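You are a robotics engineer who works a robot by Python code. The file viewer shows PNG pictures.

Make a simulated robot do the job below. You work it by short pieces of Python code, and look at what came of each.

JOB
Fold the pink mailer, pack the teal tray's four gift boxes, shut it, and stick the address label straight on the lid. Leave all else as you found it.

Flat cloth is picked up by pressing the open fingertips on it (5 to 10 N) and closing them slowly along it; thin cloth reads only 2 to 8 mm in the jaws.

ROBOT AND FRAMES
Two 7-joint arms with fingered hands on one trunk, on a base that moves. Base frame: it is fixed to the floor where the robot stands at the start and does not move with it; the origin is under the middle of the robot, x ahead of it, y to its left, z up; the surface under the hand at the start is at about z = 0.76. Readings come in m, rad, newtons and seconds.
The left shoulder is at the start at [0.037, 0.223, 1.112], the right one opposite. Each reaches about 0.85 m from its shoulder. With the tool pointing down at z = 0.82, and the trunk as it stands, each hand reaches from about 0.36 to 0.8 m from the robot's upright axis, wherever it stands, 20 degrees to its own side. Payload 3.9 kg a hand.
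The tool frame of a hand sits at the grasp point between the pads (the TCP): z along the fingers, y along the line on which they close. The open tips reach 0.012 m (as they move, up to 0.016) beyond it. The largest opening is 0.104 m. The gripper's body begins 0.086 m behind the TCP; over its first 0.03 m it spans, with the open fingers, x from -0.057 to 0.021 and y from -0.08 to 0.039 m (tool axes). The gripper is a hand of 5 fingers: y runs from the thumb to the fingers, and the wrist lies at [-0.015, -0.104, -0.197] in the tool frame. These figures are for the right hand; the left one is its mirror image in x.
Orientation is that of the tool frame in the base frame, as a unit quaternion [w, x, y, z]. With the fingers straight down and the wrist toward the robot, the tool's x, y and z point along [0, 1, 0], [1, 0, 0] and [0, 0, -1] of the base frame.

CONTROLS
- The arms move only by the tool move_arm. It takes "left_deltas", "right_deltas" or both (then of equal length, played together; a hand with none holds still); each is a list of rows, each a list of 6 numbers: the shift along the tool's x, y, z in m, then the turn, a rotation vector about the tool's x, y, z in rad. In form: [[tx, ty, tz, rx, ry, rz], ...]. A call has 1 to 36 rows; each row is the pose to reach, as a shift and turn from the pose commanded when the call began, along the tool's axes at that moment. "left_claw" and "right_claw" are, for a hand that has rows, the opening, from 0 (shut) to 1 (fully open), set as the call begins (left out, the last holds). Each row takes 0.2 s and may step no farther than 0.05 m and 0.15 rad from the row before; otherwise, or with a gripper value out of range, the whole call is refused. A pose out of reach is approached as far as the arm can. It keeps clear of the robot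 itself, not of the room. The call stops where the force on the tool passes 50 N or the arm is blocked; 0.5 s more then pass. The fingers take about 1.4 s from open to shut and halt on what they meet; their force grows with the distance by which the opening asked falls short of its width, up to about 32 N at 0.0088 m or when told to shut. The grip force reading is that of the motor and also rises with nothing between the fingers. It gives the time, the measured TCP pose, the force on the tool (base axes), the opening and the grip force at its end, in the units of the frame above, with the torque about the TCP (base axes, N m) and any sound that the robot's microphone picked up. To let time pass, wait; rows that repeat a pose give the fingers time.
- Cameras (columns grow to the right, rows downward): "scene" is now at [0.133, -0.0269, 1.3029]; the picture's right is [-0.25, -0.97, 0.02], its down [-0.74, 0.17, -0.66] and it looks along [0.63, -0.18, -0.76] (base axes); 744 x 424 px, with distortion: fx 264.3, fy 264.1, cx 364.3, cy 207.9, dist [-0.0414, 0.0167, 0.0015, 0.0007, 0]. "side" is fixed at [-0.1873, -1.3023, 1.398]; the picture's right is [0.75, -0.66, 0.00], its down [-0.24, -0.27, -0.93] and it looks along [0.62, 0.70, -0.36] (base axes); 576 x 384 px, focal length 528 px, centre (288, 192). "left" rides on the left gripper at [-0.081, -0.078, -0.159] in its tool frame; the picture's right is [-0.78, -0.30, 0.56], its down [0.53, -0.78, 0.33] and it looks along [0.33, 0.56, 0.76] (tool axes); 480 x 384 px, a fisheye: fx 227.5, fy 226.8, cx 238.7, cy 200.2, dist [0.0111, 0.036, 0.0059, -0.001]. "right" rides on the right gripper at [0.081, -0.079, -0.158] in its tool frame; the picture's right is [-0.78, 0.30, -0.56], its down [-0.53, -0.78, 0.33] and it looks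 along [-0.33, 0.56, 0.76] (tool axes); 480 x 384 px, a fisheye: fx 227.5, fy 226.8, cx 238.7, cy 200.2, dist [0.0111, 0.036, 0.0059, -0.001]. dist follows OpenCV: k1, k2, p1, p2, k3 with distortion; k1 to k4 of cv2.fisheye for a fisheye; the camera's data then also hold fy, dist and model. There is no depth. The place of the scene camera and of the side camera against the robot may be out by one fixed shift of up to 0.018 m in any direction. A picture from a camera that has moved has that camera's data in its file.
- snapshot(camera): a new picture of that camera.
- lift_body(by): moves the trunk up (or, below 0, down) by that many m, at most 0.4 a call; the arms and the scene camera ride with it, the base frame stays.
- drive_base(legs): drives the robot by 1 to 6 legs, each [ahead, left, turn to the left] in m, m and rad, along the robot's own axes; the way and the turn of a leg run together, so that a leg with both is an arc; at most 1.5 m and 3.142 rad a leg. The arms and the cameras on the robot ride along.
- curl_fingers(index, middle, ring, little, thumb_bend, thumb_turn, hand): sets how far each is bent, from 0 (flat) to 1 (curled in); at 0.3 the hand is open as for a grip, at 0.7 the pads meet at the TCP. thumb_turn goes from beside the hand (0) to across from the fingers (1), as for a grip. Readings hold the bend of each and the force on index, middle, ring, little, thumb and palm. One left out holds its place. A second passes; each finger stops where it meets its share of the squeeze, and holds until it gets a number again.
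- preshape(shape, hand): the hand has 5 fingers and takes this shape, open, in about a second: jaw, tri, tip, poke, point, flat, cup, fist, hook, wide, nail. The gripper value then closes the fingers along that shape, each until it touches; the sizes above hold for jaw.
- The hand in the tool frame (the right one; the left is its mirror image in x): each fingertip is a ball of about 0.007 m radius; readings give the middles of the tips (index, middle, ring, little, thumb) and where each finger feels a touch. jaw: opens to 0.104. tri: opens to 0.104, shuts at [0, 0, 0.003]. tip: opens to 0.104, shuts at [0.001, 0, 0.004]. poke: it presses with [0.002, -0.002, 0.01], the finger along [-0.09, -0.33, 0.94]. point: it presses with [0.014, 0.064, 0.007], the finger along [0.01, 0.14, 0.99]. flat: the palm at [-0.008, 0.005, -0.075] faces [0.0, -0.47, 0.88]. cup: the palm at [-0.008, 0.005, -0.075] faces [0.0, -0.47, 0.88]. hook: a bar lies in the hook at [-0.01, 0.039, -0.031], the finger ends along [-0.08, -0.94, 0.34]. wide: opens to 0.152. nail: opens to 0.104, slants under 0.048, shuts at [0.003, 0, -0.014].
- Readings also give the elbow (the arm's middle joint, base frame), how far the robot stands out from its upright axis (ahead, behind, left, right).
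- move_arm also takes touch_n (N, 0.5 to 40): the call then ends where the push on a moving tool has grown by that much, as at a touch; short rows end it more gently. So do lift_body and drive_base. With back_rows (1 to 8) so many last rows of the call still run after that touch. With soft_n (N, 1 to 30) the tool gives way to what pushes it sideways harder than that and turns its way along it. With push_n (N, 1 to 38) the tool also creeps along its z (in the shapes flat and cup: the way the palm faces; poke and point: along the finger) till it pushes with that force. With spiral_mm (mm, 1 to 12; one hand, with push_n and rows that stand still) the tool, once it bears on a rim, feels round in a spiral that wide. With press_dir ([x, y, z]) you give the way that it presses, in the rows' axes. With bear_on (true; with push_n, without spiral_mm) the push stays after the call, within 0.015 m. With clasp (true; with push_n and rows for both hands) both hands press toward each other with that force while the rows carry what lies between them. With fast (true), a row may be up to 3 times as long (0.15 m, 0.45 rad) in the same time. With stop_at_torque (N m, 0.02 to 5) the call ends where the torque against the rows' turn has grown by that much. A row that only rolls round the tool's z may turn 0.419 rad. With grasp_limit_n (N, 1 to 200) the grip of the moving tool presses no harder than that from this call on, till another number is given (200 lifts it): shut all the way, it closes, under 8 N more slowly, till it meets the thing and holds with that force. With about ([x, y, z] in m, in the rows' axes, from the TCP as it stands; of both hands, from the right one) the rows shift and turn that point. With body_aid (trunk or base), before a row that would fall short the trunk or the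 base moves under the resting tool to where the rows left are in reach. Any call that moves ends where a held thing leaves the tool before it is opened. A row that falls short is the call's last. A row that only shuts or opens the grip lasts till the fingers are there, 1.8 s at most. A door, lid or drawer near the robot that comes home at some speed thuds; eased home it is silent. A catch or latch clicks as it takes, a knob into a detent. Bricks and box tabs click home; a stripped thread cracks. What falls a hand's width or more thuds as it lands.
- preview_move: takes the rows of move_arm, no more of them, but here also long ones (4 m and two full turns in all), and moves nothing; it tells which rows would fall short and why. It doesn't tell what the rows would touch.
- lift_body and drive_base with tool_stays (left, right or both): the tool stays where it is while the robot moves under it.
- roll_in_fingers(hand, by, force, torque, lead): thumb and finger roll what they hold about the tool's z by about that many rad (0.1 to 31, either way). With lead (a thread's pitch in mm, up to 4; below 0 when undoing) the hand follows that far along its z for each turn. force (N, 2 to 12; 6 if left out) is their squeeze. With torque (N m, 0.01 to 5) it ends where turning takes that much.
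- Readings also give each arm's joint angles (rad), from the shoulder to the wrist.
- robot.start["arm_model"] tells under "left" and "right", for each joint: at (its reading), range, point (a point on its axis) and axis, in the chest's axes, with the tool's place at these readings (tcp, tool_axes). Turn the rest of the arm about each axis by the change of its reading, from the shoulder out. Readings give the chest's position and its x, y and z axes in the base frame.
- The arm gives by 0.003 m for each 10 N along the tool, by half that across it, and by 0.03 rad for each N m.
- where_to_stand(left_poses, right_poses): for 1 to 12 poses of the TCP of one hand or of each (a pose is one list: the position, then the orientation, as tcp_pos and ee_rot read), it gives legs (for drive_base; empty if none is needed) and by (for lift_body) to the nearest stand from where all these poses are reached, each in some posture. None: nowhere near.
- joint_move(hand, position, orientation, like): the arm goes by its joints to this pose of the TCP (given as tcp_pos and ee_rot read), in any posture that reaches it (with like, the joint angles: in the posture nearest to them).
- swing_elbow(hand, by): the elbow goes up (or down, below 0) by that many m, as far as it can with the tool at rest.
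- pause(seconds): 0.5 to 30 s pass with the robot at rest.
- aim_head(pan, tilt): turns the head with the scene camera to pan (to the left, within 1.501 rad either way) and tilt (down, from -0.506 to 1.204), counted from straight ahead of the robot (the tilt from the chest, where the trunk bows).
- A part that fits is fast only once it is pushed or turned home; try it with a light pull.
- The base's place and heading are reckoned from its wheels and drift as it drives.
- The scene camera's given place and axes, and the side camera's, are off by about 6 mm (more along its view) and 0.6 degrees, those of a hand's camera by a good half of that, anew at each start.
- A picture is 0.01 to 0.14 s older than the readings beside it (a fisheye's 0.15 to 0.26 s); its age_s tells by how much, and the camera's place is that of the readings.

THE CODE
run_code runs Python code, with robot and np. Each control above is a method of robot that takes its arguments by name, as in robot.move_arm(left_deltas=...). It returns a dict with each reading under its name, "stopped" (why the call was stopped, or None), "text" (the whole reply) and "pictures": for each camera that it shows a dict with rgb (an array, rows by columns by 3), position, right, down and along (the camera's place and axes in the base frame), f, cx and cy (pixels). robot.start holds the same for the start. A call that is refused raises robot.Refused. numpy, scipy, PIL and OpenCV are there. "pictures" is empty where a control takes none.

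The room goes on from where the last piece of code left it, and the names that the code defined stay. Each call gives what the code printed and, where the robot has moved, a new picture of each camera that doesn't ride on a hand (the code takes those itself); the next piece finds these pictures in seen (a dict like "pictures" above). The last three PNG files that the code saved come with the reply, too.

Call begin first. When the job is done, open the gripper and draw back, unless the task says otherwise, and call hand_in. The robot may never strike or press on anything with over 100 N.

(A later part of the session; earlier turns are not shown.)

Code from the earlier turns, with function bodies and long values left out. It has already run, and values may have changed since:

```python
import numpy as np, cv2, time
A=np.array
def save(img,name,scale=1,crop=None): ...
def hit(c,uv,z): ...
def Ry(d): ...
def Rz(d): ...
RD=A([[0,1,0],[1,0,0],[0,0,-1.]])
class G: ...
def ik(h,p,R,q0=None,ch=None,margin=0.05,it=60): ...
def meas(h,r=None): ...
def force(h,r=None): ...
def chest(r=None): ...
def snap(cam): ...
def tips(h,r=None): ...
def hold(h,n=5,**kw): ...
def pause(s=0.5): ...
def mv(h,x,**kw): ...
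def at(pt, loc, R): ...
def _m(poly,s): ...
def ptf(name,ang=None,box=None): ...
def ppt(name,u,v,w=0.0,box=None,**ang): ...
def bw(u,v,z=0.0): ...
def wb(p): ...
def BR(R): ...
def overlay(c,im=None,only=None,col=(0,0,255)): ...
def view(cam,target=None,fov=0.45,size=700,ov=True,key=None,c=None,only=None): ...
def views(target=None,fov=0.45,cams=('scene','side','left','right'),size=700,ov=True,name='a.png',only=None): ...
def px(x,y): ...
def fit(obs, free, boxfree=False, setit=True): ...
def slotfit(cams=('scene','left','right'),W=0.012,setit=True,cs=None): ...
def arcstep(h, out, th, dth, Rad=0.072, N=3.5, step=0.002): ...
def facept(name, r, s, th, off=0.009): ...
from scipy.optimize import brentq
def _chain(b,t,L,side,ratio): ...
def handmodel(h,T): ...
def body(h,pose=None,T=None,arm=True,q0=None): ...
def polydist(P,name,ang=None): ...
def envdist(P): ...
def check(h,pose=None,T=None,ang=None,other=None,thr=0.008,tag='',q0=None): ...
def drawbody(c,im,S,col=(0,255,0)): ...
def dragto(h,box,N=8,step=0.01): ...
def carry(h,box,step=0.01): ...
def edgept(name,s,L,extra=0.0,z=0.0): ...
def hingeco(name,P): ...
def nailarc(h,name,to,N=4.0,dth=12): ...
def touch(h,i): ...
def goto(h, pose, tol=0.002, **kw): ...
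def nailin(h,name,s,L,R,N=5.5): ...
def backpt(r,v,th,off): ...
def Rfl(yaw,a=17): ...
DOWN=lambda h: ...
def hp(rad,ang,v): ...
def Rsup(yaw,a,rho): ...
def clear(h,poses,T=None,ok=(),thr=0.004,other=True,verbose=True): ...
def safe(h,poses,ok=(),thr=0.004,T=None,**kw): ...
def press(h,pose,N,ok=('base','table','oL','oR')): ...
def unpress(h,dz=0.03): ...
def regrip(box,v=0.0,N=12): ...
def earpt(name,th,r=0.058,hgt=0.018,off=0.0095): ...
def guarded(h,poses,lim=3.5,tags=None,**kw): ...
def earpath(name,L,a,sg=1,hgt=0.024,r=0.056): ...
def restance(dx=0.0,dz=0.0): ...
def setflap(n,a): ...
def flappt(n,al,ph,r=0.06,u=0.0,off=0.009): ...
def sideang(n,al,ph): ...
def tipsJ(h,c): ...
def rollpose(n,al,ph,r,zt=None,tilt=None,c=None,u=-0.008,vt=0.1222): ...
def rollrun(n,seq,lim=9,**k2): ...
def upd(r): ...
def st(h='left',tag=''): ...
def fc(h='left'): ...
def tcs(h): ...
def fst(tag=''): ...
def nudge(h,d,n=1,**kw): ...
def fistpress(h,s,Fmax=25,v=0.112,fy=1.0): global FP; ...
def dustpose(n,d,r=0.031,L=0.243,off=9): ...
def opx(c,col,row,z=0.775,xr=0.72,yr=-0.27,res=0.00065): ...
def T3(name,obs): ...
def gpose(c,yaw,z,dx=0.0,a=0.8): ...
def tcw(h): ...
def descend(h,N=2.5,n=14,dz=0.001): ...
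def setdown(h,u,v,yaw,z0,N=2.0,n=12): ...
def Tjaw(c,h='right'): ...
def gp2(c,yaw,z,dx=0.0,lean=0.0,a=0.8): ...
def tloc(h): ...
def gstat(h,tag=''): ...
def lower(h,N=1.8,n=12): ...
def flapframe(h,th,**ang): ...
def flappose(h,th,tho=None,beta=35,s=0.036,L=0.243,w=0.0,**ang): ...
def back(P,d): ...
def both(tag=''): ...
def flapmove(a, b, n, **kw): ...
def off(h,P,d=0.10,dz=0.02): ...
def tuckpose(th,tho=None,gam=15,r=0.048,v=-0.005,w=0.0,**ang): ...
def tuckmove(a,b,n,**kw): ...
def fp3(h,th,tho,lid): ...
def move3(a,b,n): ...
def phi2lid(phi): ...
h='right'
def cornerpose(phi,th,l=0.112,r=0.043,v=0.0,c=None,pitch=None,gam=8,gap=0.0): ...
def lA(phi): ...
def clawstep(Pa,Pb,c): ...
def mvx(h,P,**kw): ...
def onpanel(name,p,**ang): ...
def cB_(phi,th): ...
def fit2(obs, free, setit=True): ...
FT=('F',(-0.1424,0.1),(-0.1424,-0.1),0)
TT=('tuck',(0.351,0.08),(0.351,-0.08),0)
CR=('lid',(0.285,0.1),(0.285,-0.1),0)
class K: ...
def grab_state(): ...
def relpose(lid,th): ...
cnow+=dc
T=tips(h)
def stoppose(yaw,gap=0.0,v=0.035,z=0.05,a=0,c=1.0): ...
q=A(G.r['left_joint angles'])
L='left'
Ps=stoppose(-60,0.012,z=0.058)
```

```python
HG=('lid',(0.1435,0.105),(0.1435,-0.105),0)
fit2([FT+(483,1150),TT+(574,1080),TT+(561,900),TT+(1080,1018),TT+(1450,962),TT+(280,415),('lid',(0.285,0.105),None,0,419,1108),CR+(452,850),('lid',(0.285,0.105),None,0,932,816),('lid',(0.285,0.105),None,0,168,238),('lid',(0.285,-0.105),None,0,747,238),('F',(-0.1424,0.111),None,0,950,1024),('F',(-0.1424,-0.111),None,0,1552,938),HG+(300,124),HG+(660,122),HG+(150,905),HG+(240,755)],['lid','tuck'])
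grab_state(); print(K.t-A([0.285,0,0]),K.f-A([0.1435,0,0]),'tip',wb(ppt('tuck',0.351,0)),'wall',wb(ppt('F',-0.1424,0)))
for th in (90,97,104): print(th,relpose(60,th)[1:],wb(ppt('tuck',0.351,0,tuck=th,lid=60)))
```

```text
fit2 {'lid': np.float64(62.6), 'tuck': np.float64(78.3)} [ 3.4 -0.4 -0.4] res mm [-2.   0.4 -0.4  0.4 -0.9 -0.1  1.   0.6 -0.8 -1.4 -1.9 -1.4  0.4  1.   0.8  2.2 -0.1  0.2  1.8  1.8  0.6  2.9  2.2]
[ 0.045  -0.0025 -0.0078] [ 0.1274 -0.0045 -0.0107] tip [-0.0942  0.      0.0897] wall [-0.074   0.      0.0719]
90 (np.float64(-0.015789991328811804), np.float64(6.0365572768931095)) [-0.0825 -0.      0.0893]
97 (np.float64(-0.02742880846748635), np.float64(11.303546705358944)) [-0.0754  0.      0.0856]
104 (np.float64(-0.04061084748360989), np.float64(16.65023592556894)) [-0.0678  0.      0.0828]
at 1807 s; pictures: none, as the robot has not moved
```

```python
K.Tl=A(G.r['right_fingertips']); K.R0=meas(h)[1]; K.off=G.cmd[h][0]-meas(h)[0]; print(K.off)
def thumbpose(lid,th,wf=-0.0078,dr=0.0):
    Tp=ppt('tuck',*(K.t+A([dr,0,0])),lid=lid,tuck=th); Rb=BR(np.eye(3))
    def pose(da):
        R=Rb@Ry(-da)@Rb.T@K.R0; return at(Tp,K.Tl[4],R)
    def f(da):
        p,R=pose(da); return onpanel('lid',p+R@(K.Tl[0]+K.Tl[1])/2,lid=lid)[2]-wf
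    da=brentq(f,-25,40); p,R=pose(da); return (p+K.off,R),da
for lid,th,wf in ((62,85,-0.009),(61,91,-0.0082),(60.5,97,-0.0078)):
    Pn,da=thumbpose(lid,th,wf); mvx(h,Pn,astep=0.03,step=0.003)
    print(lid,th,round(da,1),G.r[h+'_finger forces'],np.round(force(h),1),'L',G.r['left_finger forces'][:2])
G.ang.update(lid=60.5,tuck=95); print(np.round(G.r[h+'_joint angles'],2))
views(bw(-0.05,0.03,0.085),0.26,name='a.png',ov=True,size=800,cams=('left','right'))
```

```text
[0.0015 0.0001 0.0019]
62 85 -0.7 [0.1, 0.0, 0.1, 0.1, 1.4, 0.0] [-1.6  0.3  0.3] L [0.4, 0.0]
61 91 -1.4 [0.0, 0.1, 0.0, 0.0, 2.3, 0.1] [-2.6 -0.2  1. ] L [1.1, 0.0]
60.5 97 -1.7 [0.0, 0.0, 0.1, 0.1, 3.1, 0.1] [-2.7 -0.2  1.3] L [3.6, 0.1]
[ 1.27  0.47 -1.66  2.2  -0.05 -1.57  1.71]
at 1811 s; pictures: scene, side, a.png
```

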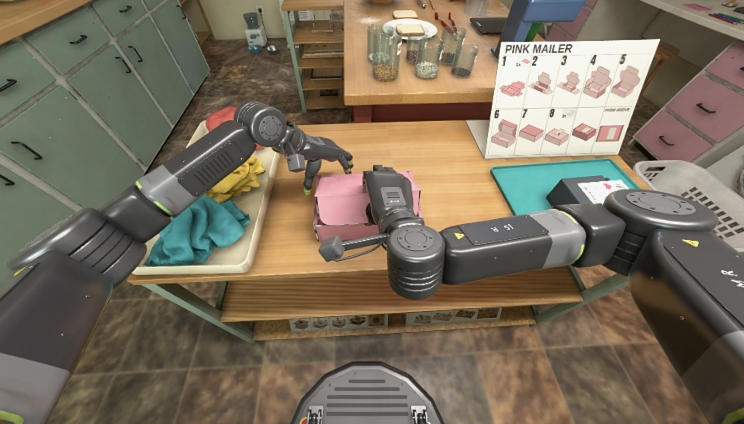

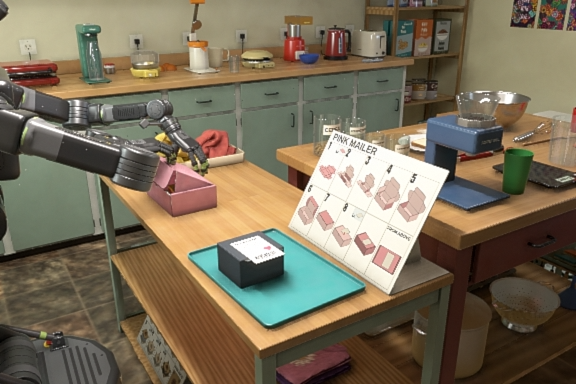

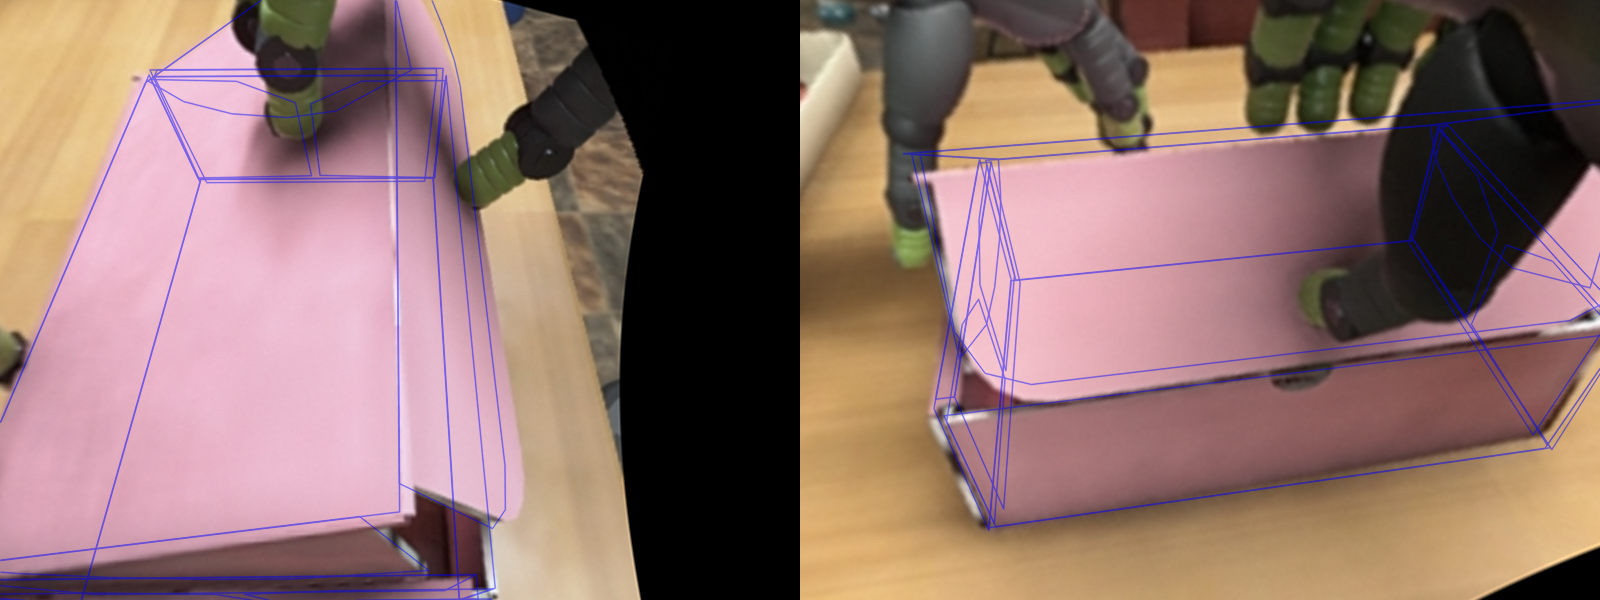

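```python
fit2([FT+(487,560),FT+(1100,398),FT+(1500,340),TT+(523,480),TT+(490,250),TT+(1080,395),TT+(1450,338),('lid',(0.285,0.105),None,0,413,515),CR+(392,200),('lid',(0.285,0.105),None,0,912,177),CR+(1300,136),('F',(-0.1424,0.111),None,0,940,422),HG+(40,310),HG+(110,140)],['lid','tuck'])
grab_state(); K.Tl=A(G.r['right_fingertips']); K.R0=meas(h)[1]; K.off=G.cmd[h][0]-meas(h)[0]
print(K.t-A([0.285,0,0]),K.f-A([0.1435,0,0]),'tip',wb(ppt('tuck',0.351,0)),K.off)
for lid,th,wf in ((61,100,-0.008),(60,107,-0.0078)):
    Pn,da=thumbpose(lid,th,wf); mvx(h,Pn,astep=0.03,step=0.003)
    print(lid,th,round(da,1),G.r[h+'_finger forces'],np.round(force(h),1),'L',G.r['left_finger forces'][:2])
G.ang.update(lid=61,tuck=104)
views(bw(-0.05,0.03,0.085),0.26,name='a.png',ov=False,size=800,cams=('left','right'))
```

```text
fit2 {'lid': np.float64(62.3), 'tuck': np.float64(89.9)} [2.6 1.6 2.7] res mm [-1.6  1.4  1.1 -0.2  1.1 -0.3 -1.6  0.2  0.3 -1.2 -1.8 -1.4  0.2  1.7 -2.  -0.6 -0.1]
[ 0.0419 -0.0024 -0.0063] [ 0.1159 -0.0058 -0.0105] tip [-0.0831 -0.      0.083 ] [0.0016 0.0006 0.0013]
61 100 -4.9 [0.1, 0.0, 0.1, 0.0, 3.6, 0.0] [-3.4 -1.   0.7] L [3.7, 0.0]
60 107 -6.9 [0.4, 0.4, 2.1, 0.0, 4.0, 0.1] [-3.1 -0.8  1.3] L [3.7, 0.1]
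at 1816 s; pictures: scene, side, a.png
```

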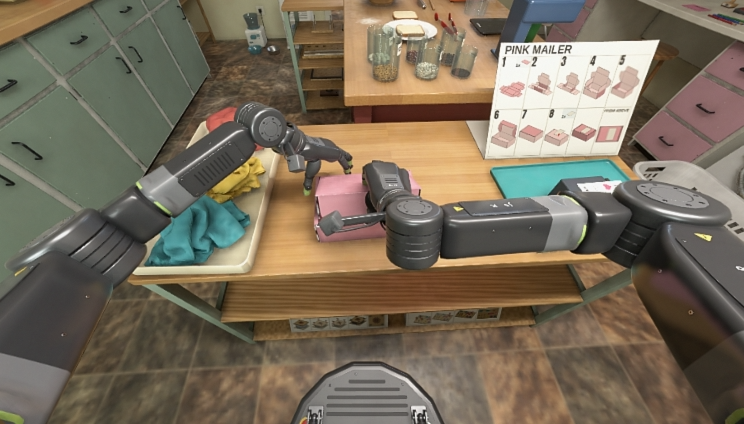

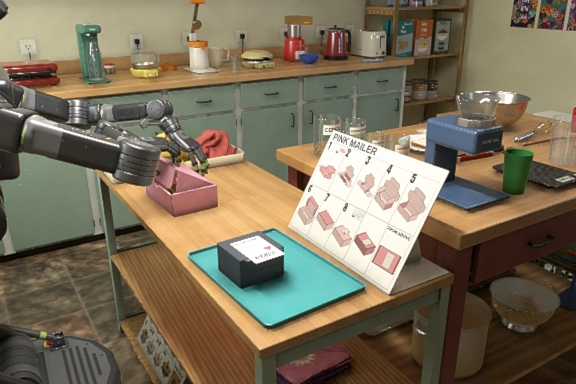

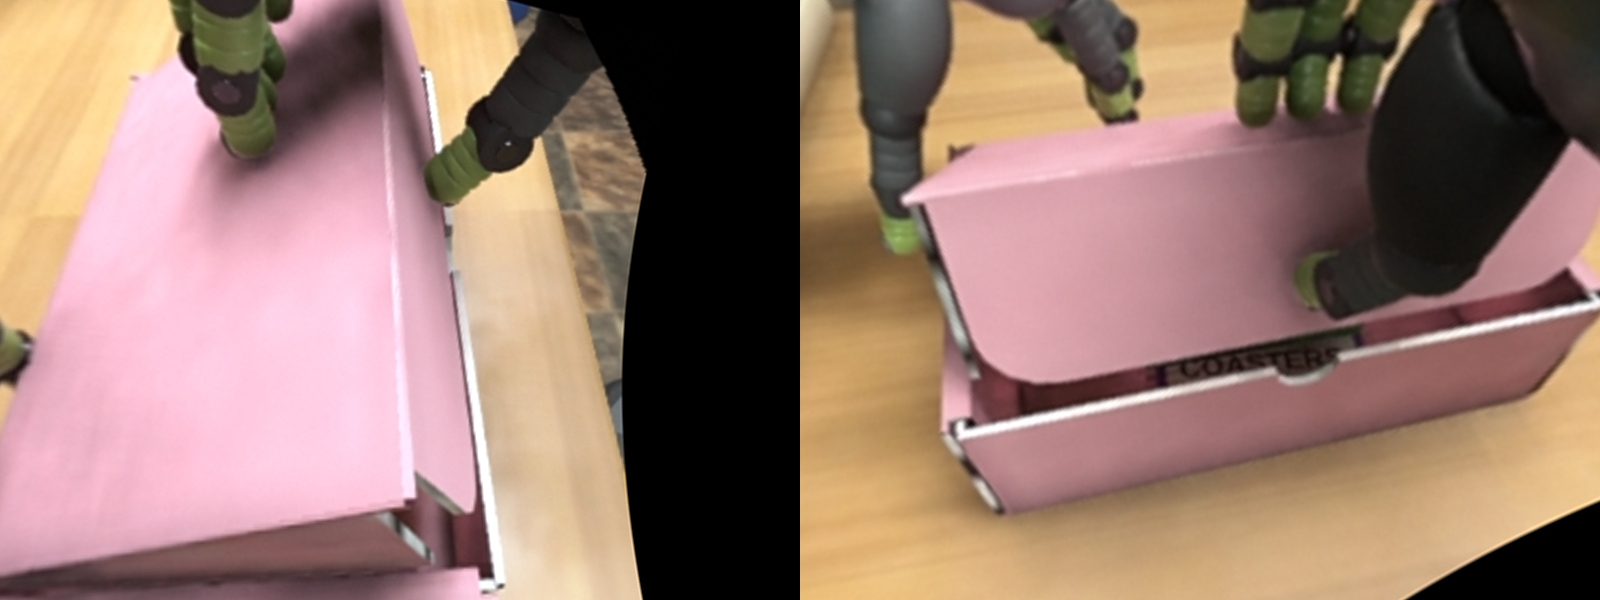

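```python
fit2([FT+(494,560),FT+(463,300),FT+(428,90),FT+(1100,411),FT+(1500,322),TT+(475,470),TT+(455,300),TT+(1100,373),TT+(1450,303),('lid',(0.285,0.105),None,0,412,498),CR+(390,200),('lid',(0.285,0.105),None,0,904,201),CR+(1200,157),('F',(-0.1424,0.111),None,0,957,436),HG+(40,330),HG+(110,140)],['lid','tuck'])
grab_state(); K.Tl=A(G.r['right_fingertips']); K.R0=meas(h)[1]; K.off=G.cmd[h][0]-meas(h)[0]
print(K.t-A([0.285,0,0]),K.f-A([0.1435,0,0]),'tip',wb(ppt('tuck',0.351,0)),K.off)
for lid in (62,64,66,68,70): print(lid,wb(ppt('tuck',0.351,0,lid=lid)),wb(ppt('tuck',*K.t,lid=lid)))
```

```text
fit2 {'lid': np.float64(61.4), 'tuck': np.float64(103.4)} [ 1.9 -0.6  2.5] res mm [-2.  -0.1 -1.5  2.2 -0.1  0.3  0.9 -0.8 -1.1  1.5  0.5 -1.5 -1.3 -1.   1.1  1.5 -1.2  1.3  0.7]
[ 0.0386 -0.0004 -0.0067] [ 0.1011 -0.0054 -0.009 ] tip [-0.0687  0.      0.0795] [0.0014 0.0021 0.0008]
62 [-0.0688  0.      0.078 ] [-0.0678 -0.0004  0.1063]
64 [-0.0689  0.      0.0731] [-0.0689 -0.0004  0.1013]
66 [-0.0688 -0.      0.0681] [-0.0698 -0.0004  0.0964]
68 [-0.0685  0.      0.0632] [-0.0705 -0.0004  0.0914]
70 [-0.0681  0.      0.0583] [-0.0711 -0.0004  0.0864]
at 1816 s; pictures: none, as the robot has not moved
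```

```python
lid0=G.ang['lid']; P0_=G.cmd[h]; Hh=ppt('lid',0.1435,0); Rb=BR(np.eye(3))
def lidrot(P,d,du=0.0):
    Rr=Rb@Ry(-d)@Rb.T; return (Hh+Rr@(P[0]-Hh)+Rb[:,0]*du,Rr@P[1])
print(wb(lidrot(P0_,5)[0])-wb(P0_[0]))
for d in (3,5,7,9):
    mvx(h,lidrot(P0_,d,0.0008),astep=0.03,step=0.003); print(d,G.r[h+'_finger forces'],np.round(force(h),1),'L',G.r['left_finger forces'][:2])
    if force(h)[2]>6.5: print('jam'); break
G.ang['lid']=lid0+d-0.5
views(bw(-0.05,0.03,0.075),0.26,name='a.png',ov=False,size=800,cams=('left','right'))
```

```text
[-0.004  -0.     -0.0098]
3 [0.0, 0.2, 1.4, 0.1, 3.4, 0.0] [-2.8 -0.9  2.8] L [3.8, 0.0]
5 [0.1, 0.1, 1.3, 0.0, 3.2, 0.0] [-2.7 -1.3  0.8] L [2.9, 0.0]
7 [0.1, 0.3, 1.3, 0.0, 2.9, 0.1] [-1.5 -0.7  2.8] L [3.1, 0.0]
9 [0.1, 0.4, 1.2, 0.0, 3.1, 0.0] [-1.7  0.4  2.1] L [3.4, 0.0]
at 1823 s; pictures: scene, side, a.png
```

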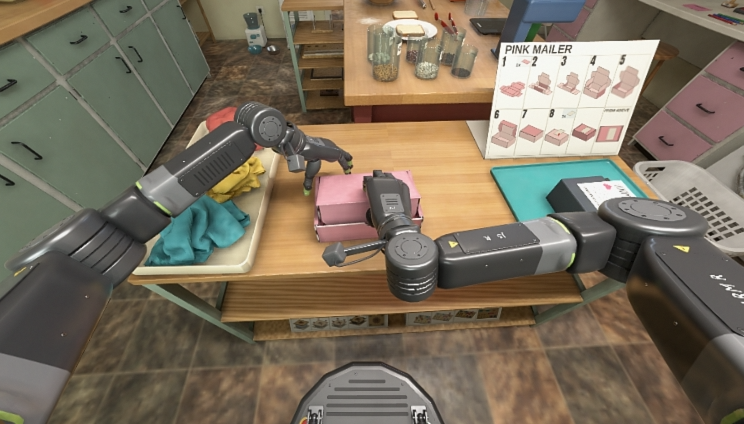

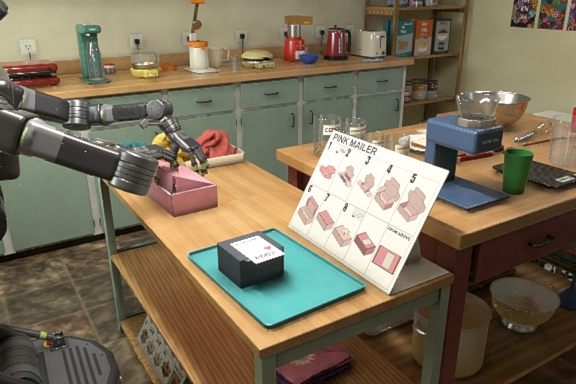

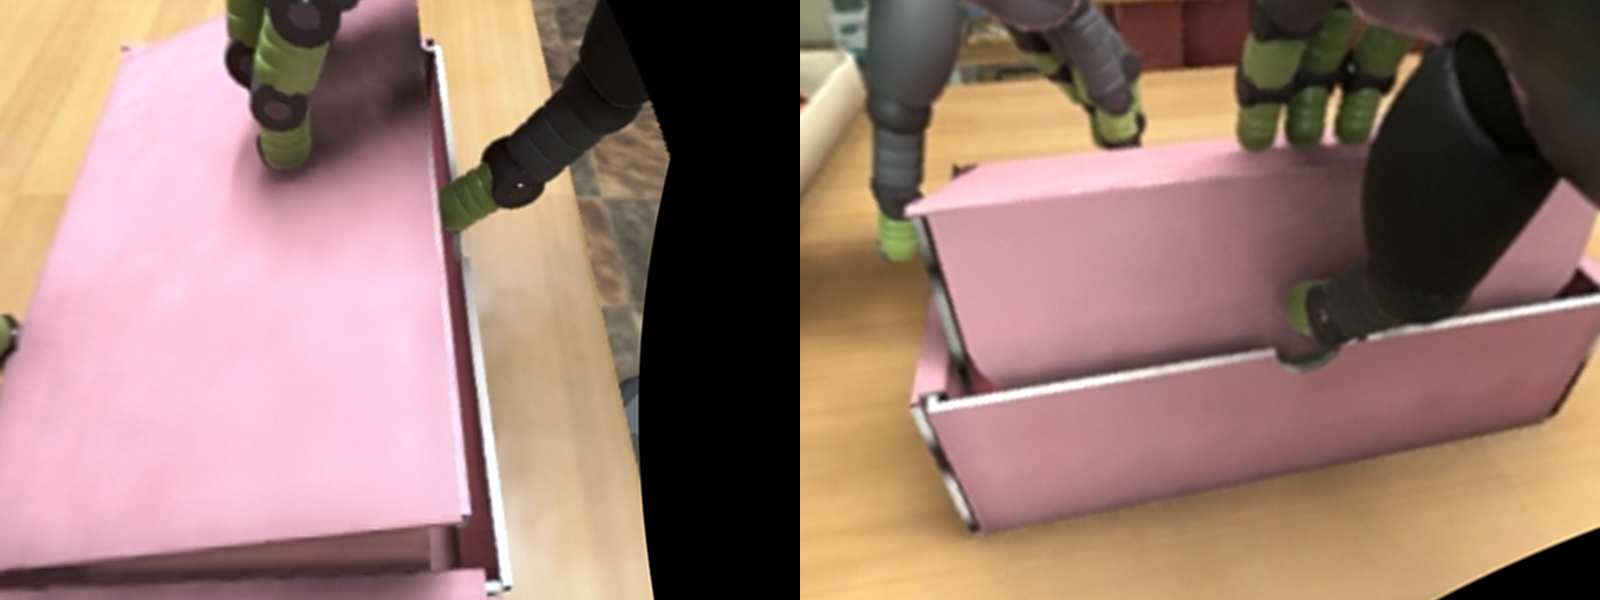

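```python
def pitch_of(R):
    y=BR(np.eye(3)).T@R[:,1]; return np.degrees(np.arctan2(y[2],y[0]))
print(pitch_of(G.cmd[h][1]))
Fl=(K.Tl[0]+K.Tl[1])/2; p,R=G.cmd[h]; Fw=p+R@Fl
R2=Rb@Ry(pitch_of(R)-14)@Rb.T@R
P1_=lidrot(at(Fw,Fl,R2),1.5); mvx(h,P1_,astep=0.05,step=0.004); print(G.r[h+'_finger forces'],np.round(force(h),1),'L',G.r['left_finger forces'][:2])
for k in range(2):
    p,R=G.cmd[h]; cnow+=0.08; mvx(h,(p-R[:,1]*0.052*0.08*0.5,R)); mvx(h,(p-R[:,1]*0.052*0.08,R),rc=float(cnow))
print(G.r[h+'_finger forces'],np.round(force(h),1),tcs(h))
Fl=A(G.r['right_fingertips'])[:2].mean(0); p,R=G.cmd[h]; Fw=p+R@Fl; l0=G.ang['lid']+1.5
def lidpush(lid):
    Rr=Rb@Ry(-(lid-l0))@Rb.T; return at(Hh+Rr@(Fw-Hh),Fl,Rb@Ry(0.6*(lid-l0))@Rb.T@R)
for lid in (77,82,86):
    mvx(h,lidpush(lid),step=0.003,astep=0.03); print(lid,G.r[h+'_finger forces'],np.round(force(h),1),tcs(h))
    if force(h)[2]>9: print('jam'); break
G.ang.update(lid=lid-1,tuck=95)
views(bw(-0.02,0.0,0.07),0.32,name='a.png',ov=False,size=800)
```

```text
33.19502491543879
[0.0, 2.2, 0.7, 0.1, 0.0, 0.0] [ 0.8 -0.5  3. ] L [1.4, 0.0]
[0.0, 0.1, 0.1, 0.1, 0.0, 0.1] [ 0.1 -0.2  0.7] []
77 [0.0, 3.1, 0.0, 0.0, 0.0, 0.1] [ 1.4 -1.8  4.3] [None, [-0.0181, -0.0165, 0.0996], None, None, None]
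82 [0.1, 2.4, 0.1, 0.0, 0.1, 0.0] [2.2 0.3 2.5] [None, [-0.0236, -0.0137, 0.0909], None, None, None]
86 [0.1, 2.3, 0.0, 0.0, 0.0, 0.1] [1.1 0.5 2.7] [None, [-0.0266, -0.0154, 0.0828], None, None, None]
at 1833 s; pictures: scene, side, a.png
```

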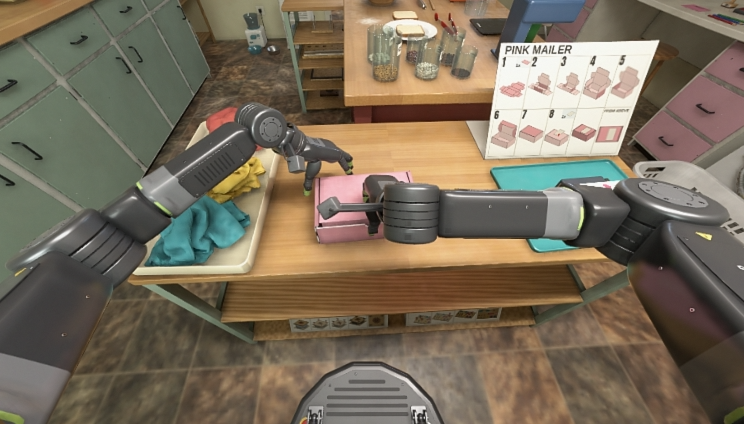

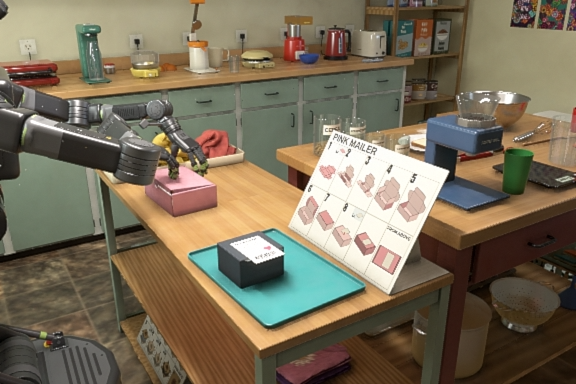

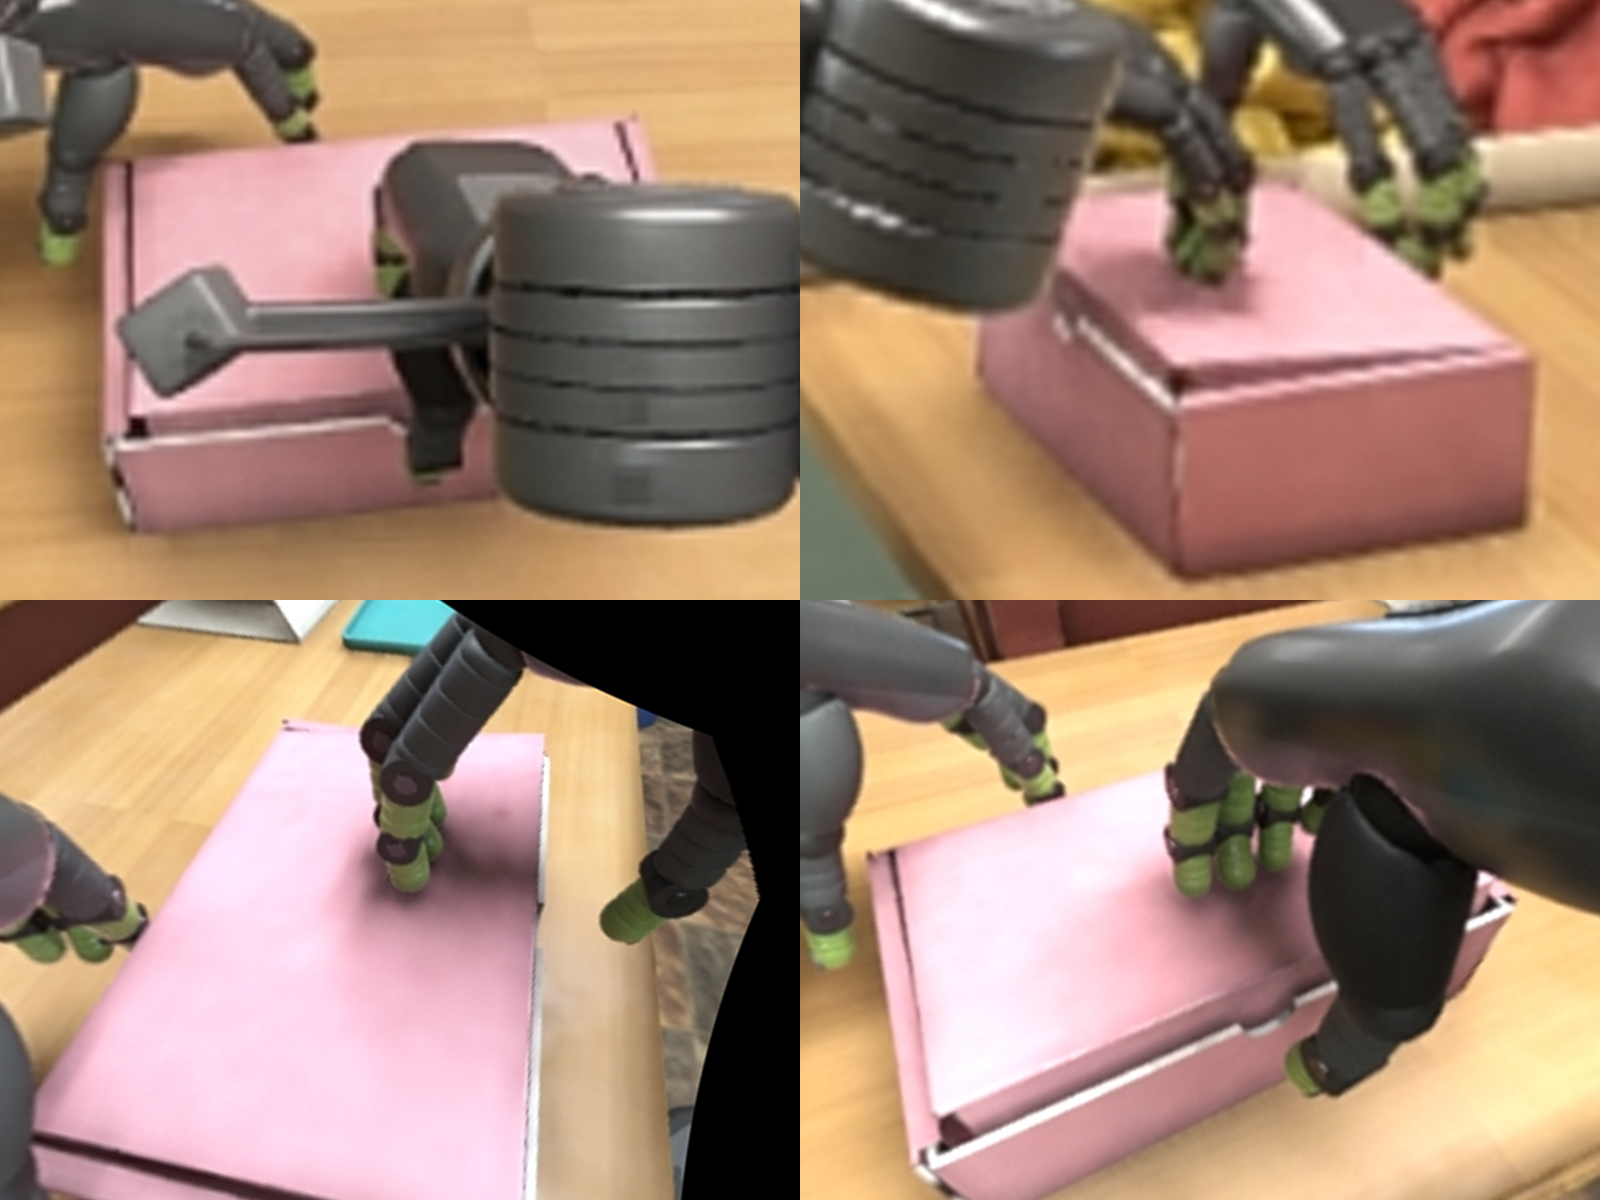

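```python
for i in range(12):
    p,R=G.cmd[h]; mvx(h,(p+A([0,0,-0.0013])-Rb[:,0]*0.0002,R)); t=[x for x in tcs(h) if x is not None]
    print(i,G.r[h+'_finger forces'],np.round(force(h),1),t[:1])
    if force(h)[2]>8 or (t and t[0][2]<0.0695): break
views(bw(-0.02,0.0,0.07),0.32,name='a.png',ov=False,size=800)
```

```text
0 [0.0, 2.5, 0.0, 0.1, 0.0, 0.0] [-1.  -0.   2.8] [[-0.0257, -0.0155, 0.0808]]
1 [0.0, 2.1, 0.0, 0.0, 0.0, 0.0] [-1.2 -0.4  1.8] [[-0.0259, -0.0168, 0.0807]]
2 [0.0, 2.4, 0.0, 0.0, 0.1, 0.1] [-0.8 -0.3  2.9] [[-0.0266, -0.0163, 0.079]]
3 [0.1, 2.4, 0.1, 0.0, 0.0, 0.0] [ 0.2 -1.   2.6] [[-0.0241, -0.0152, 0.0764]]
4 [0.1, 2.3, 0.0, 0.1, 0.0, 0.0] [-0.6  1.6  2.1] [[-0.0252, -0.0157, 0.0752]]
5 [0.0, 2.4, 0.0, 0.1, 0.0, 0.0] [0.3 0.5 2. ] [[-0.0249, -0.0162, 0.0735]]
6 [0.0, 1.5, 0.0, 0.1, 0.0, 0.0] [-0.4  0.2  2.3] [[-0.0275, -0.0163, 0.0743]]
7 [0.0, 2.0, 0.1, 0.0, 0.0, 0.0] [-0.  -0.7  2.4] [[-0.0276, -0.0173, 0.0709]]
8 [0.1, 3.1, 0.0, 0.1, 0.0, 0.0] [-0.4 -1.4  2.7] [[-0.0264, -0.0169, 0.0696]]
9 [0.0, 3.5, 0.0, 0.0, 0.1, 0.0] [-1.6 -1.2  4.4] [[-0.0276, -0.0161, 0.0705]]
10 [0.0, 5.9, 0.1, 0.0, 0.1, 0.0] [-1.2  0.   5.8] [[-0.0292, -0.0151, 0.0706]]
11 [0.1, 9.7, 0.0, 0.1, 0.1, 0.0] [-1.2 -1.2  8.8] [[-0.0279, -0.0167, 0.0708]]
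at 1840 s; pictures: scene, side, a.png
```

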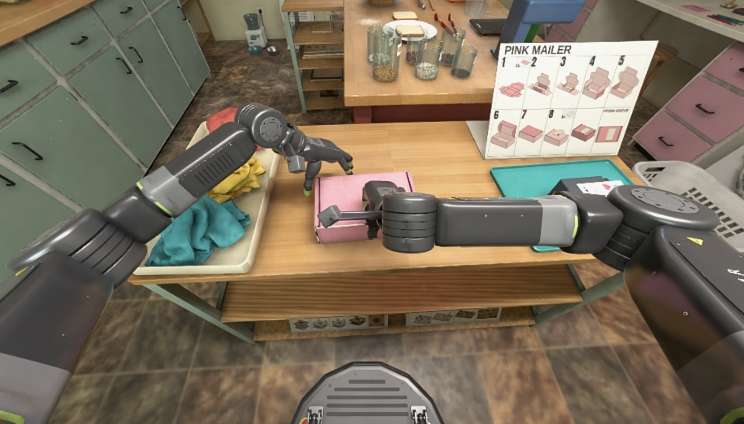

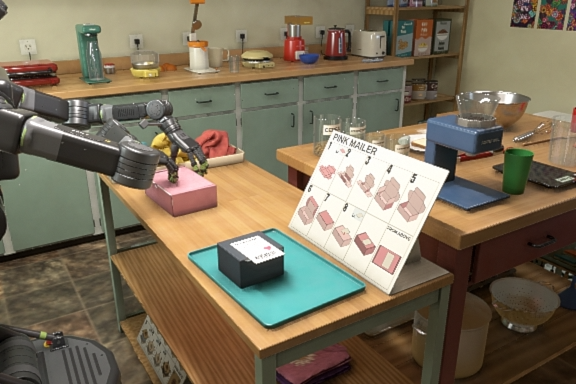

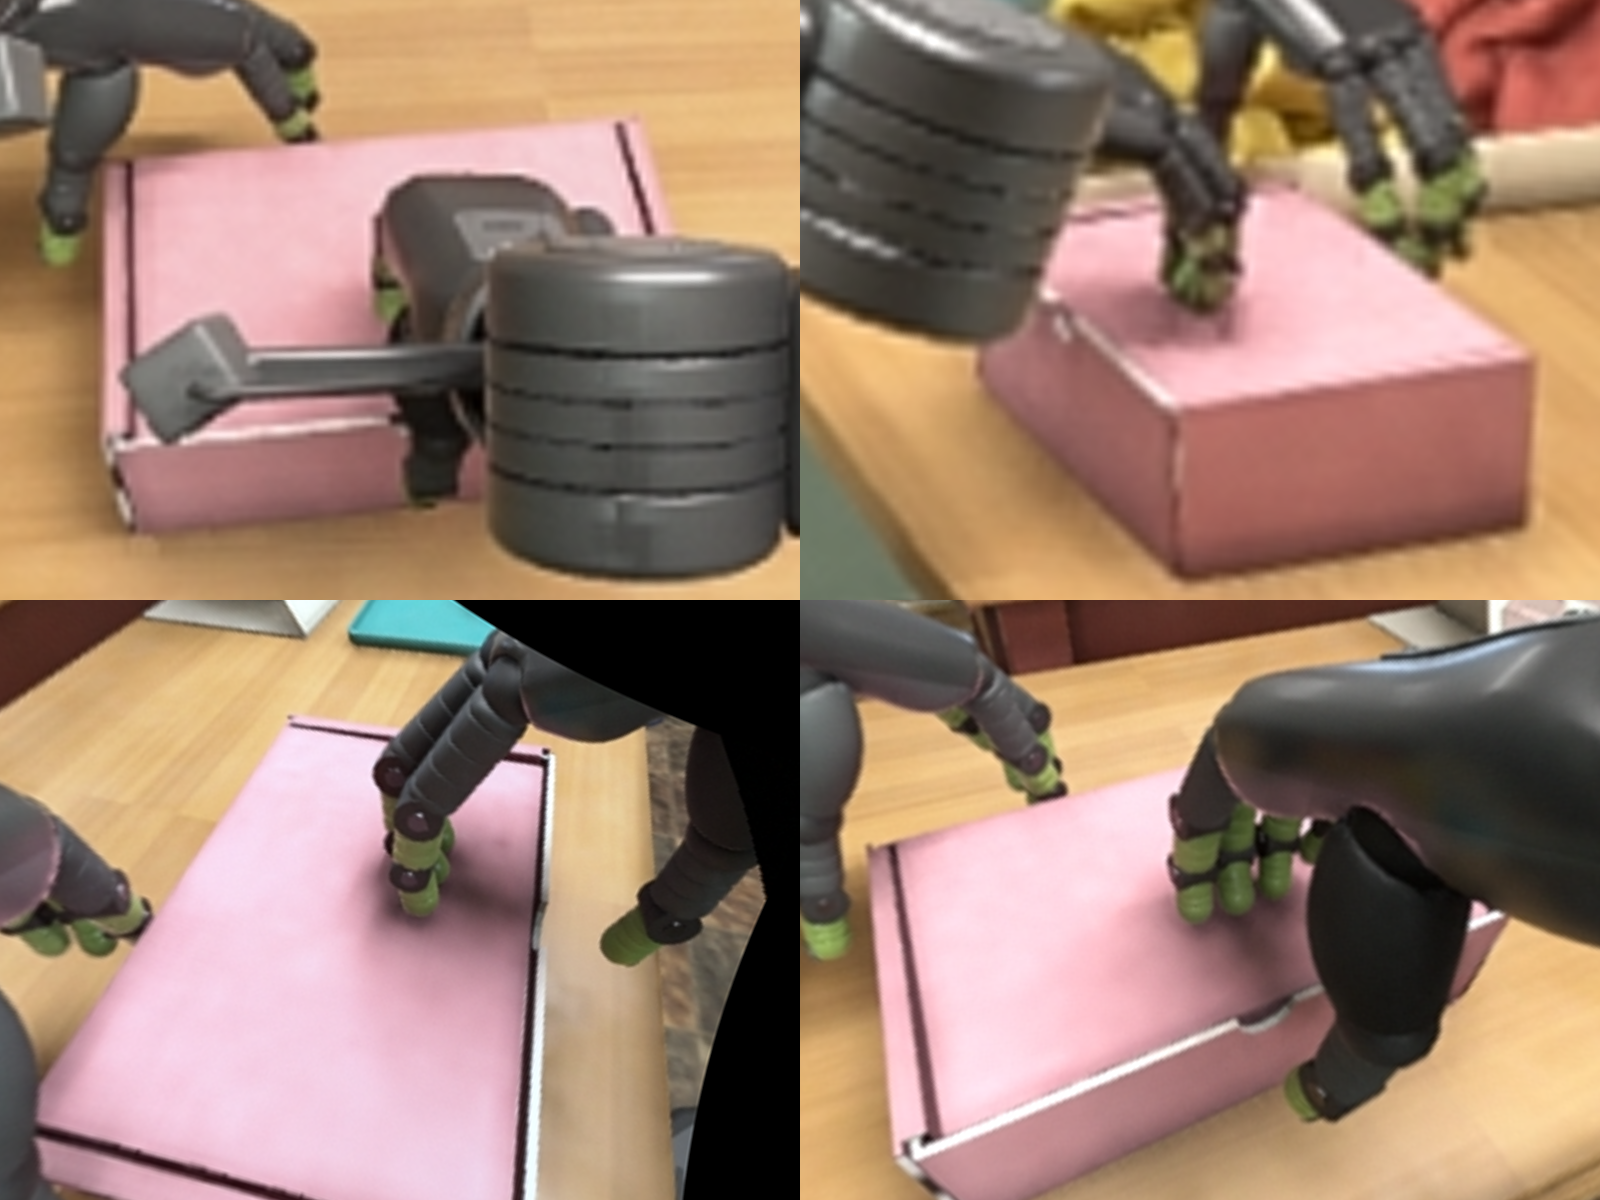

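```python
pause(8); print(G.r[h+'_finger forces'],tcs(h))
for i in range(5):
    p,R=G.cmd[h]; mvx(h,(p+A([0,0,0.002]),R)); print(i,G.r[h+'_finger forces'],[x for x in tcs(h) if x is not None])
p,R=G.cmd[h]; mvx(h,(p+A([0,0,0.05]),R),step=0.015)
G.ang.update(lid=91,tuck=90,dL=90,dR=90)
p,R=G.cmd[L]; goto(L,[(p+A([0.008,0.0,0]),R),(p+A([0.008,0.005,0.07]),R)],step=0.012)
safe(L,[(bw(0.04,0.21,0.13),Rfl(-55,0)),(bw(0.02,0.19,0.07),Rfl(-55,0))],lc=0.1)
safe(h,[(bw(-0.02,-0.12,0.14),Rfl(30,5)),(bw(0.02,-0.19,0.07),Rfl(55,0))],rc=0.1)
views(bw(-0.02,0.0,0.06),0.32,name='a.png',ov=False,size=800)
```

```text
[0.1, 9.6, 0.0, 0.1, 0.1, 0.0] [None, [-0.0277, -0.0163, 0.0712], None, None, None]
0 [0.0, 8.1, 0.1, 0.0, 0.1, 0.0] [[-0.0286, -0.0153, 0.0726]]
1 [0.1, 4.3, 0.0, 0.1, 0.0, 0.1] [[-0.0284, -0.0158, 0.073]]
2 [0.0, 1.4, 0.0, 0.0, 0.0, 0.0] [[-0.0243, -0.0175, 0.0711]]
3 [0.0, 0.0, 0.1, 0.0, 0.1, 0.1] []
4 [0.1, 0.0, 0.0, 0.1, 0.0, 0.1] []
at 1859 s; pictures: scene, side, a.png
```

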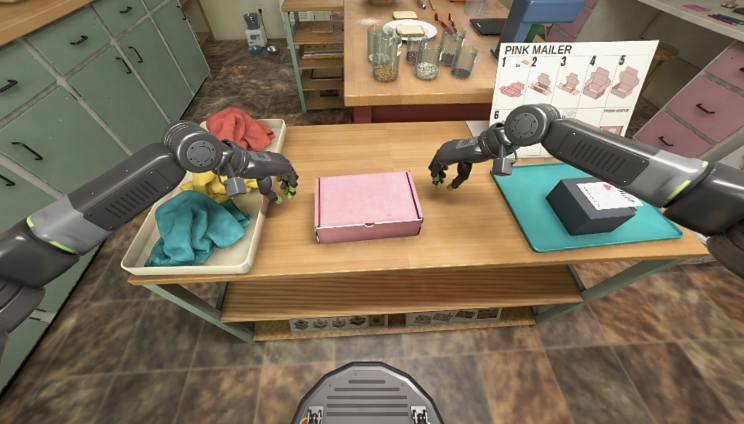

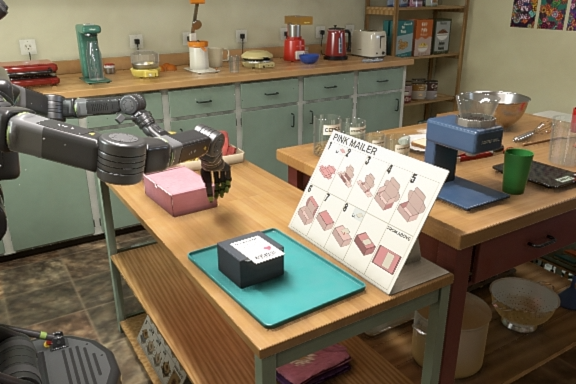

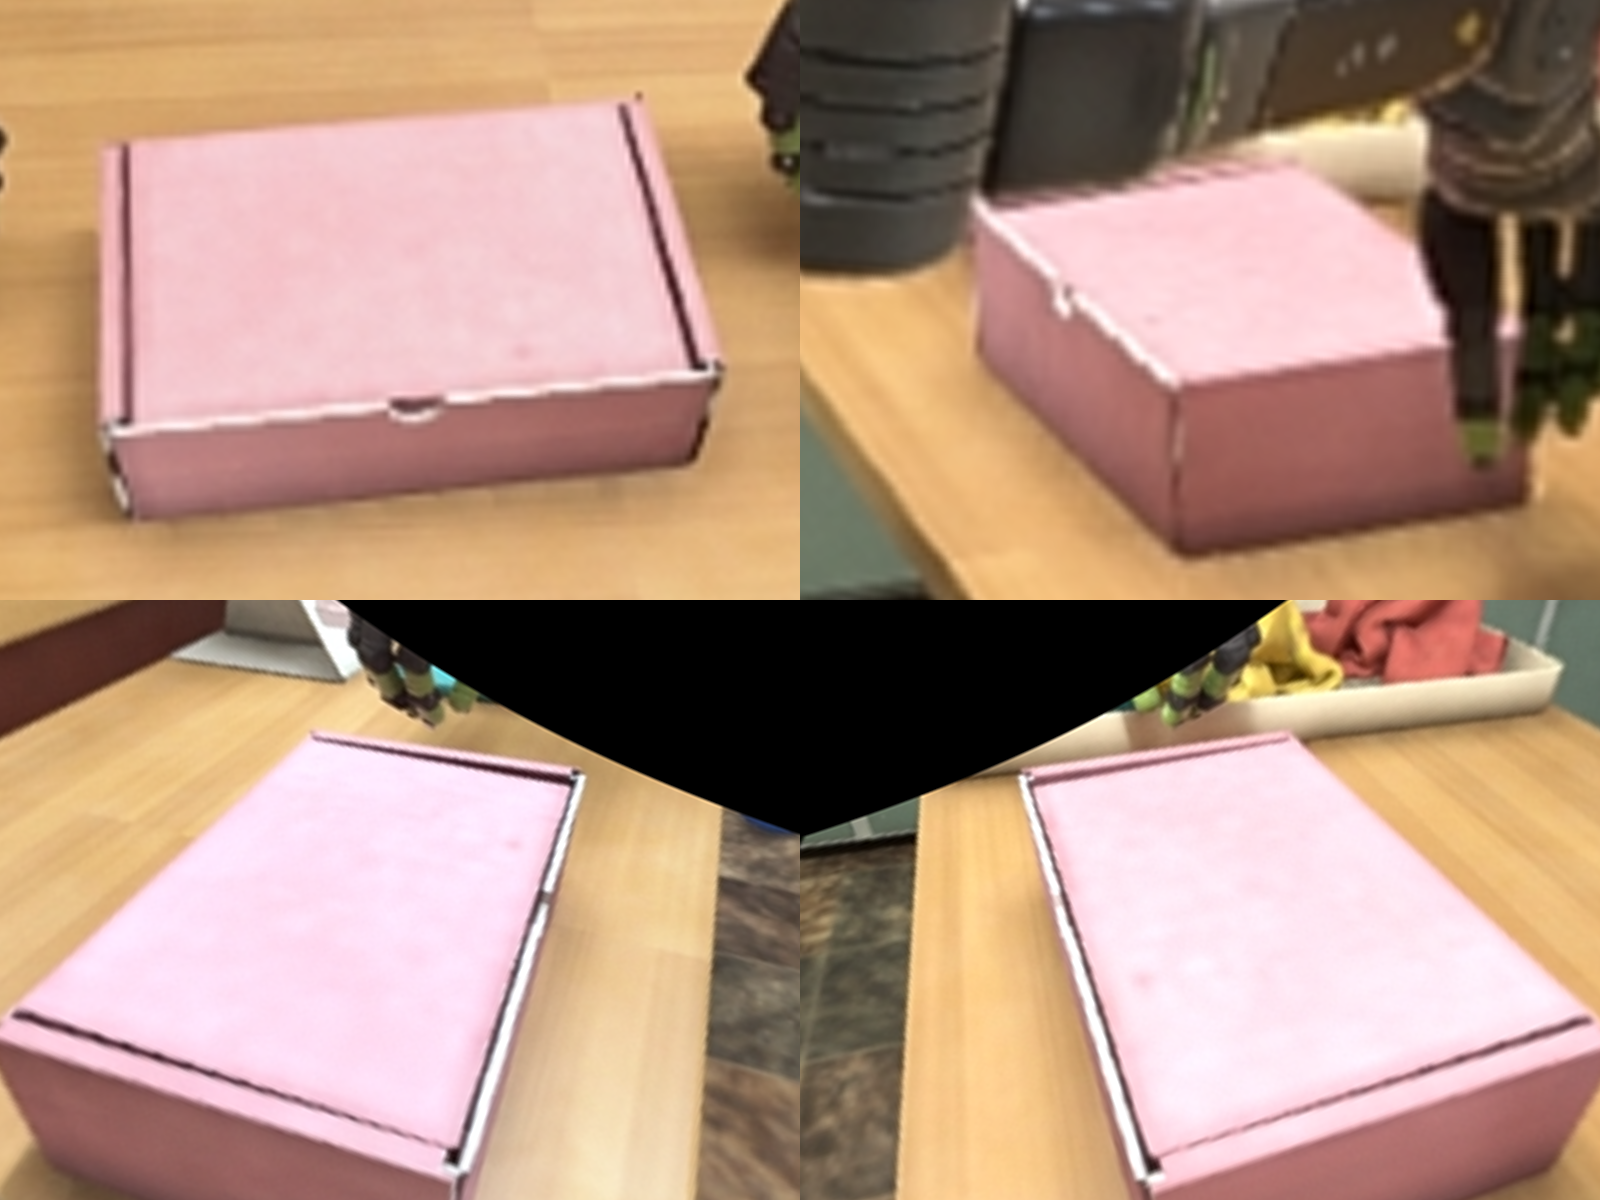

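```python
fit2([FT+(200,424),FT+(600,384),FT+(485,1090),FT+(570,810),FT+(1118,1090),FT+(1036,810),('F',(-0.1424,0.111),None,0,114,432),('F',(-0.1424,-0.111),None,0,714,373),('F',(-0.1424,0.111),None,0,458,1170),('F',(-0.1424,-0.111),None,0,580,776),('F',(-0.1424,-0.111),None,0,1146,1178),('F',(-0.1424,0.111),None,0,1025,777),HG+(200,137),HG+(560,106),HG+(160,872),HG+(1440,872)],[])
print(G.box)
# card: origin bottom-left, eu to the right, ev up
o=A([0.718,-0.283,0.76]); eu=A([0.05,-1,0]); ev=A([0.48,0.02,0.877])
Pc_=(A([0.62,-0.60,0.90]),Rz(-8)@Ry(-35)@RD)
print(clear(h,[(A([0.52,-0.25,0.93]),Rz(20)@Ry(-15)@RD),(A([0.58,-0.45,0.93]),Pc_[1]),Pc_]))
```

```text
fit2 {} [-1.4 -0.5  1.1] res mm [ 1.4  1.3 -0.1 -0.1 -2.4 -2.9  1.6 -1.4 -1.1 -1.4  1.7 -3.   1.  -1.8 -2.7 -3.1 -3.  -2.   3.7  3.5  1.7  2.7]
[0.5016 0.0743 0.1029]
clear right 
True
at 1859 s; pictures: none, as the robot has not moved
```

```python
c=snap('scene'); print('table FR',hit(c,(706,255),0.76),'tray FR',hit(c,(683,236),0.775),'tray BR',hit(c,(610,160),0.775))
upd(robot.aim_head(pan=-1.0,tilt=0.9)); c=snap('scene'); save(c['rgb'],'b.png',1.6)
upd(robot.aim_head(pan=-0.45,tilt=0.75)); c2=snap('scene')
cp,cR=chest(); print(cp,G.r.get('head pan, tilt'),[k for k in G.r if 'head' in k])
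for dy in (-0.35,-0.45,-0.55,-0.65):
  for dx in (0.0,0.06):
    ch=(cp+A([dx,dy,0]),cR); s=''
    for a in (50,70):
        q=A([1.0,0.8,-1.1,1.6,0.8,-1.0,0.0])
        for yaw in (40,70,96):
            q,e1,e2,pts=ik('right',A([0.51,-0.535,0.837]),Rz(yaw)@Ry(-a)@RD,q0=q,ch=ch,it=30)
        s+=' a%d:%s %.3f elbow %s'%(a,np.round(q,1),e1+e2*0.1,np.round(pts[3],2))
    print(dx,dy,s)
```

```text
table FR [ 0.3889 -0.7038  0.76  ] tray FR [ 0.4298 -0.6691  0.775 ] tray BR [ 0.6879 -0.6452  0.775 ]
[-0.0216  0.0701  1.1265] [-0.45, 0.752] ['robot x, y, heading', 'head pan, tilt']
0.0 -0.35  a50:[ 1.2  0.5 -1.6  0.1 -0.1  2.   1.1] 0.003 elbow [ 0.29 -0.63  1.  ] a70:[ 1.1  0.6 -1.4  0.4  0.1  1.8  1.1] 0.033 elbow [ 0.26 -0.66  0.97]
0.06 -0.35  a50:[ 1.1  0.9 -1.4  0.9 -0.2  1.6  1.1] 0.000 elbow [ 0.27 -0.74  1.01] a70:[ 1.   0.6 -1.2  0.5 -0.1  2.   1.1] 0.008 elbow [ 0.3  -0.68  0.96]
0.0 -0.45  a50:[ 1.2  0.6 -1.6  0.7 -0.1  1.5  1.1] 0.000 elbow [ 0.27 -0.77  1.01] a70:[ 1.1  0.3 -1.3  0.2 -0.   1.9  1.1] 0.006 elbow [ 0.29 -0.69  0.96]
0.06 -0.45  a50:[ 1.1  0.8 -1.4  1.2 -0.2  1.3  1.2] 0.000 elbow [ 0.28 -0.83  1.  ] a70:[ 0.9  0.6 -1.2  0.9 -0.1  1.6  1.1] 0.000 elbow [ 0.28 -0.78  0.94]
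0.0 -0.55  a50:[ 1.3  0.5 -1.7  0.9 -0.   1.3  1.1] 0.000 elbow [ 0.29 -0.85  1.01] a70:[ 1.   0.3 -1.3  0.5 -0.1  1.6  1.1] 0.000 elbow [ 0.28 -0.78  0.95]
0.06 -0.55  a50:[ 1.2  0.7 -1.6  1.3 -0.1  1.1  1.1] 0.000 elbow [ 0.31 -0.9   1.01] a70:[ 0.9  0.5 -1.2  1.  -0.1  1.4  1.1] 0.000 elbow [ 0.29 -0.85  0.93]
0.0 -0.65  a50:[ 1.3  0.3 -1.7  0.9  0.1  1.1  1.1] 0.000 elbow [ 0.31 -0.89  1.01] a70:[ 1.   0.1 -1.3  0.5 -0.1  1.5  1.1] 0.000 elbow [ 0.29 -0.83  0.94]
0.06 -0.65  a50:[ 1.3  0.5 -1.7  1.3  0.   0.9  1.1] 0.000 elbow [ 0.35 -0.94  1.01] a70:[ 0.9  0.4 -1.2  1.  -0.2  1.2  1.1] 0.000 elbow [ 0.31 -0.9   0.91]
at 1862 s; pictures: scene, side, b.png
```

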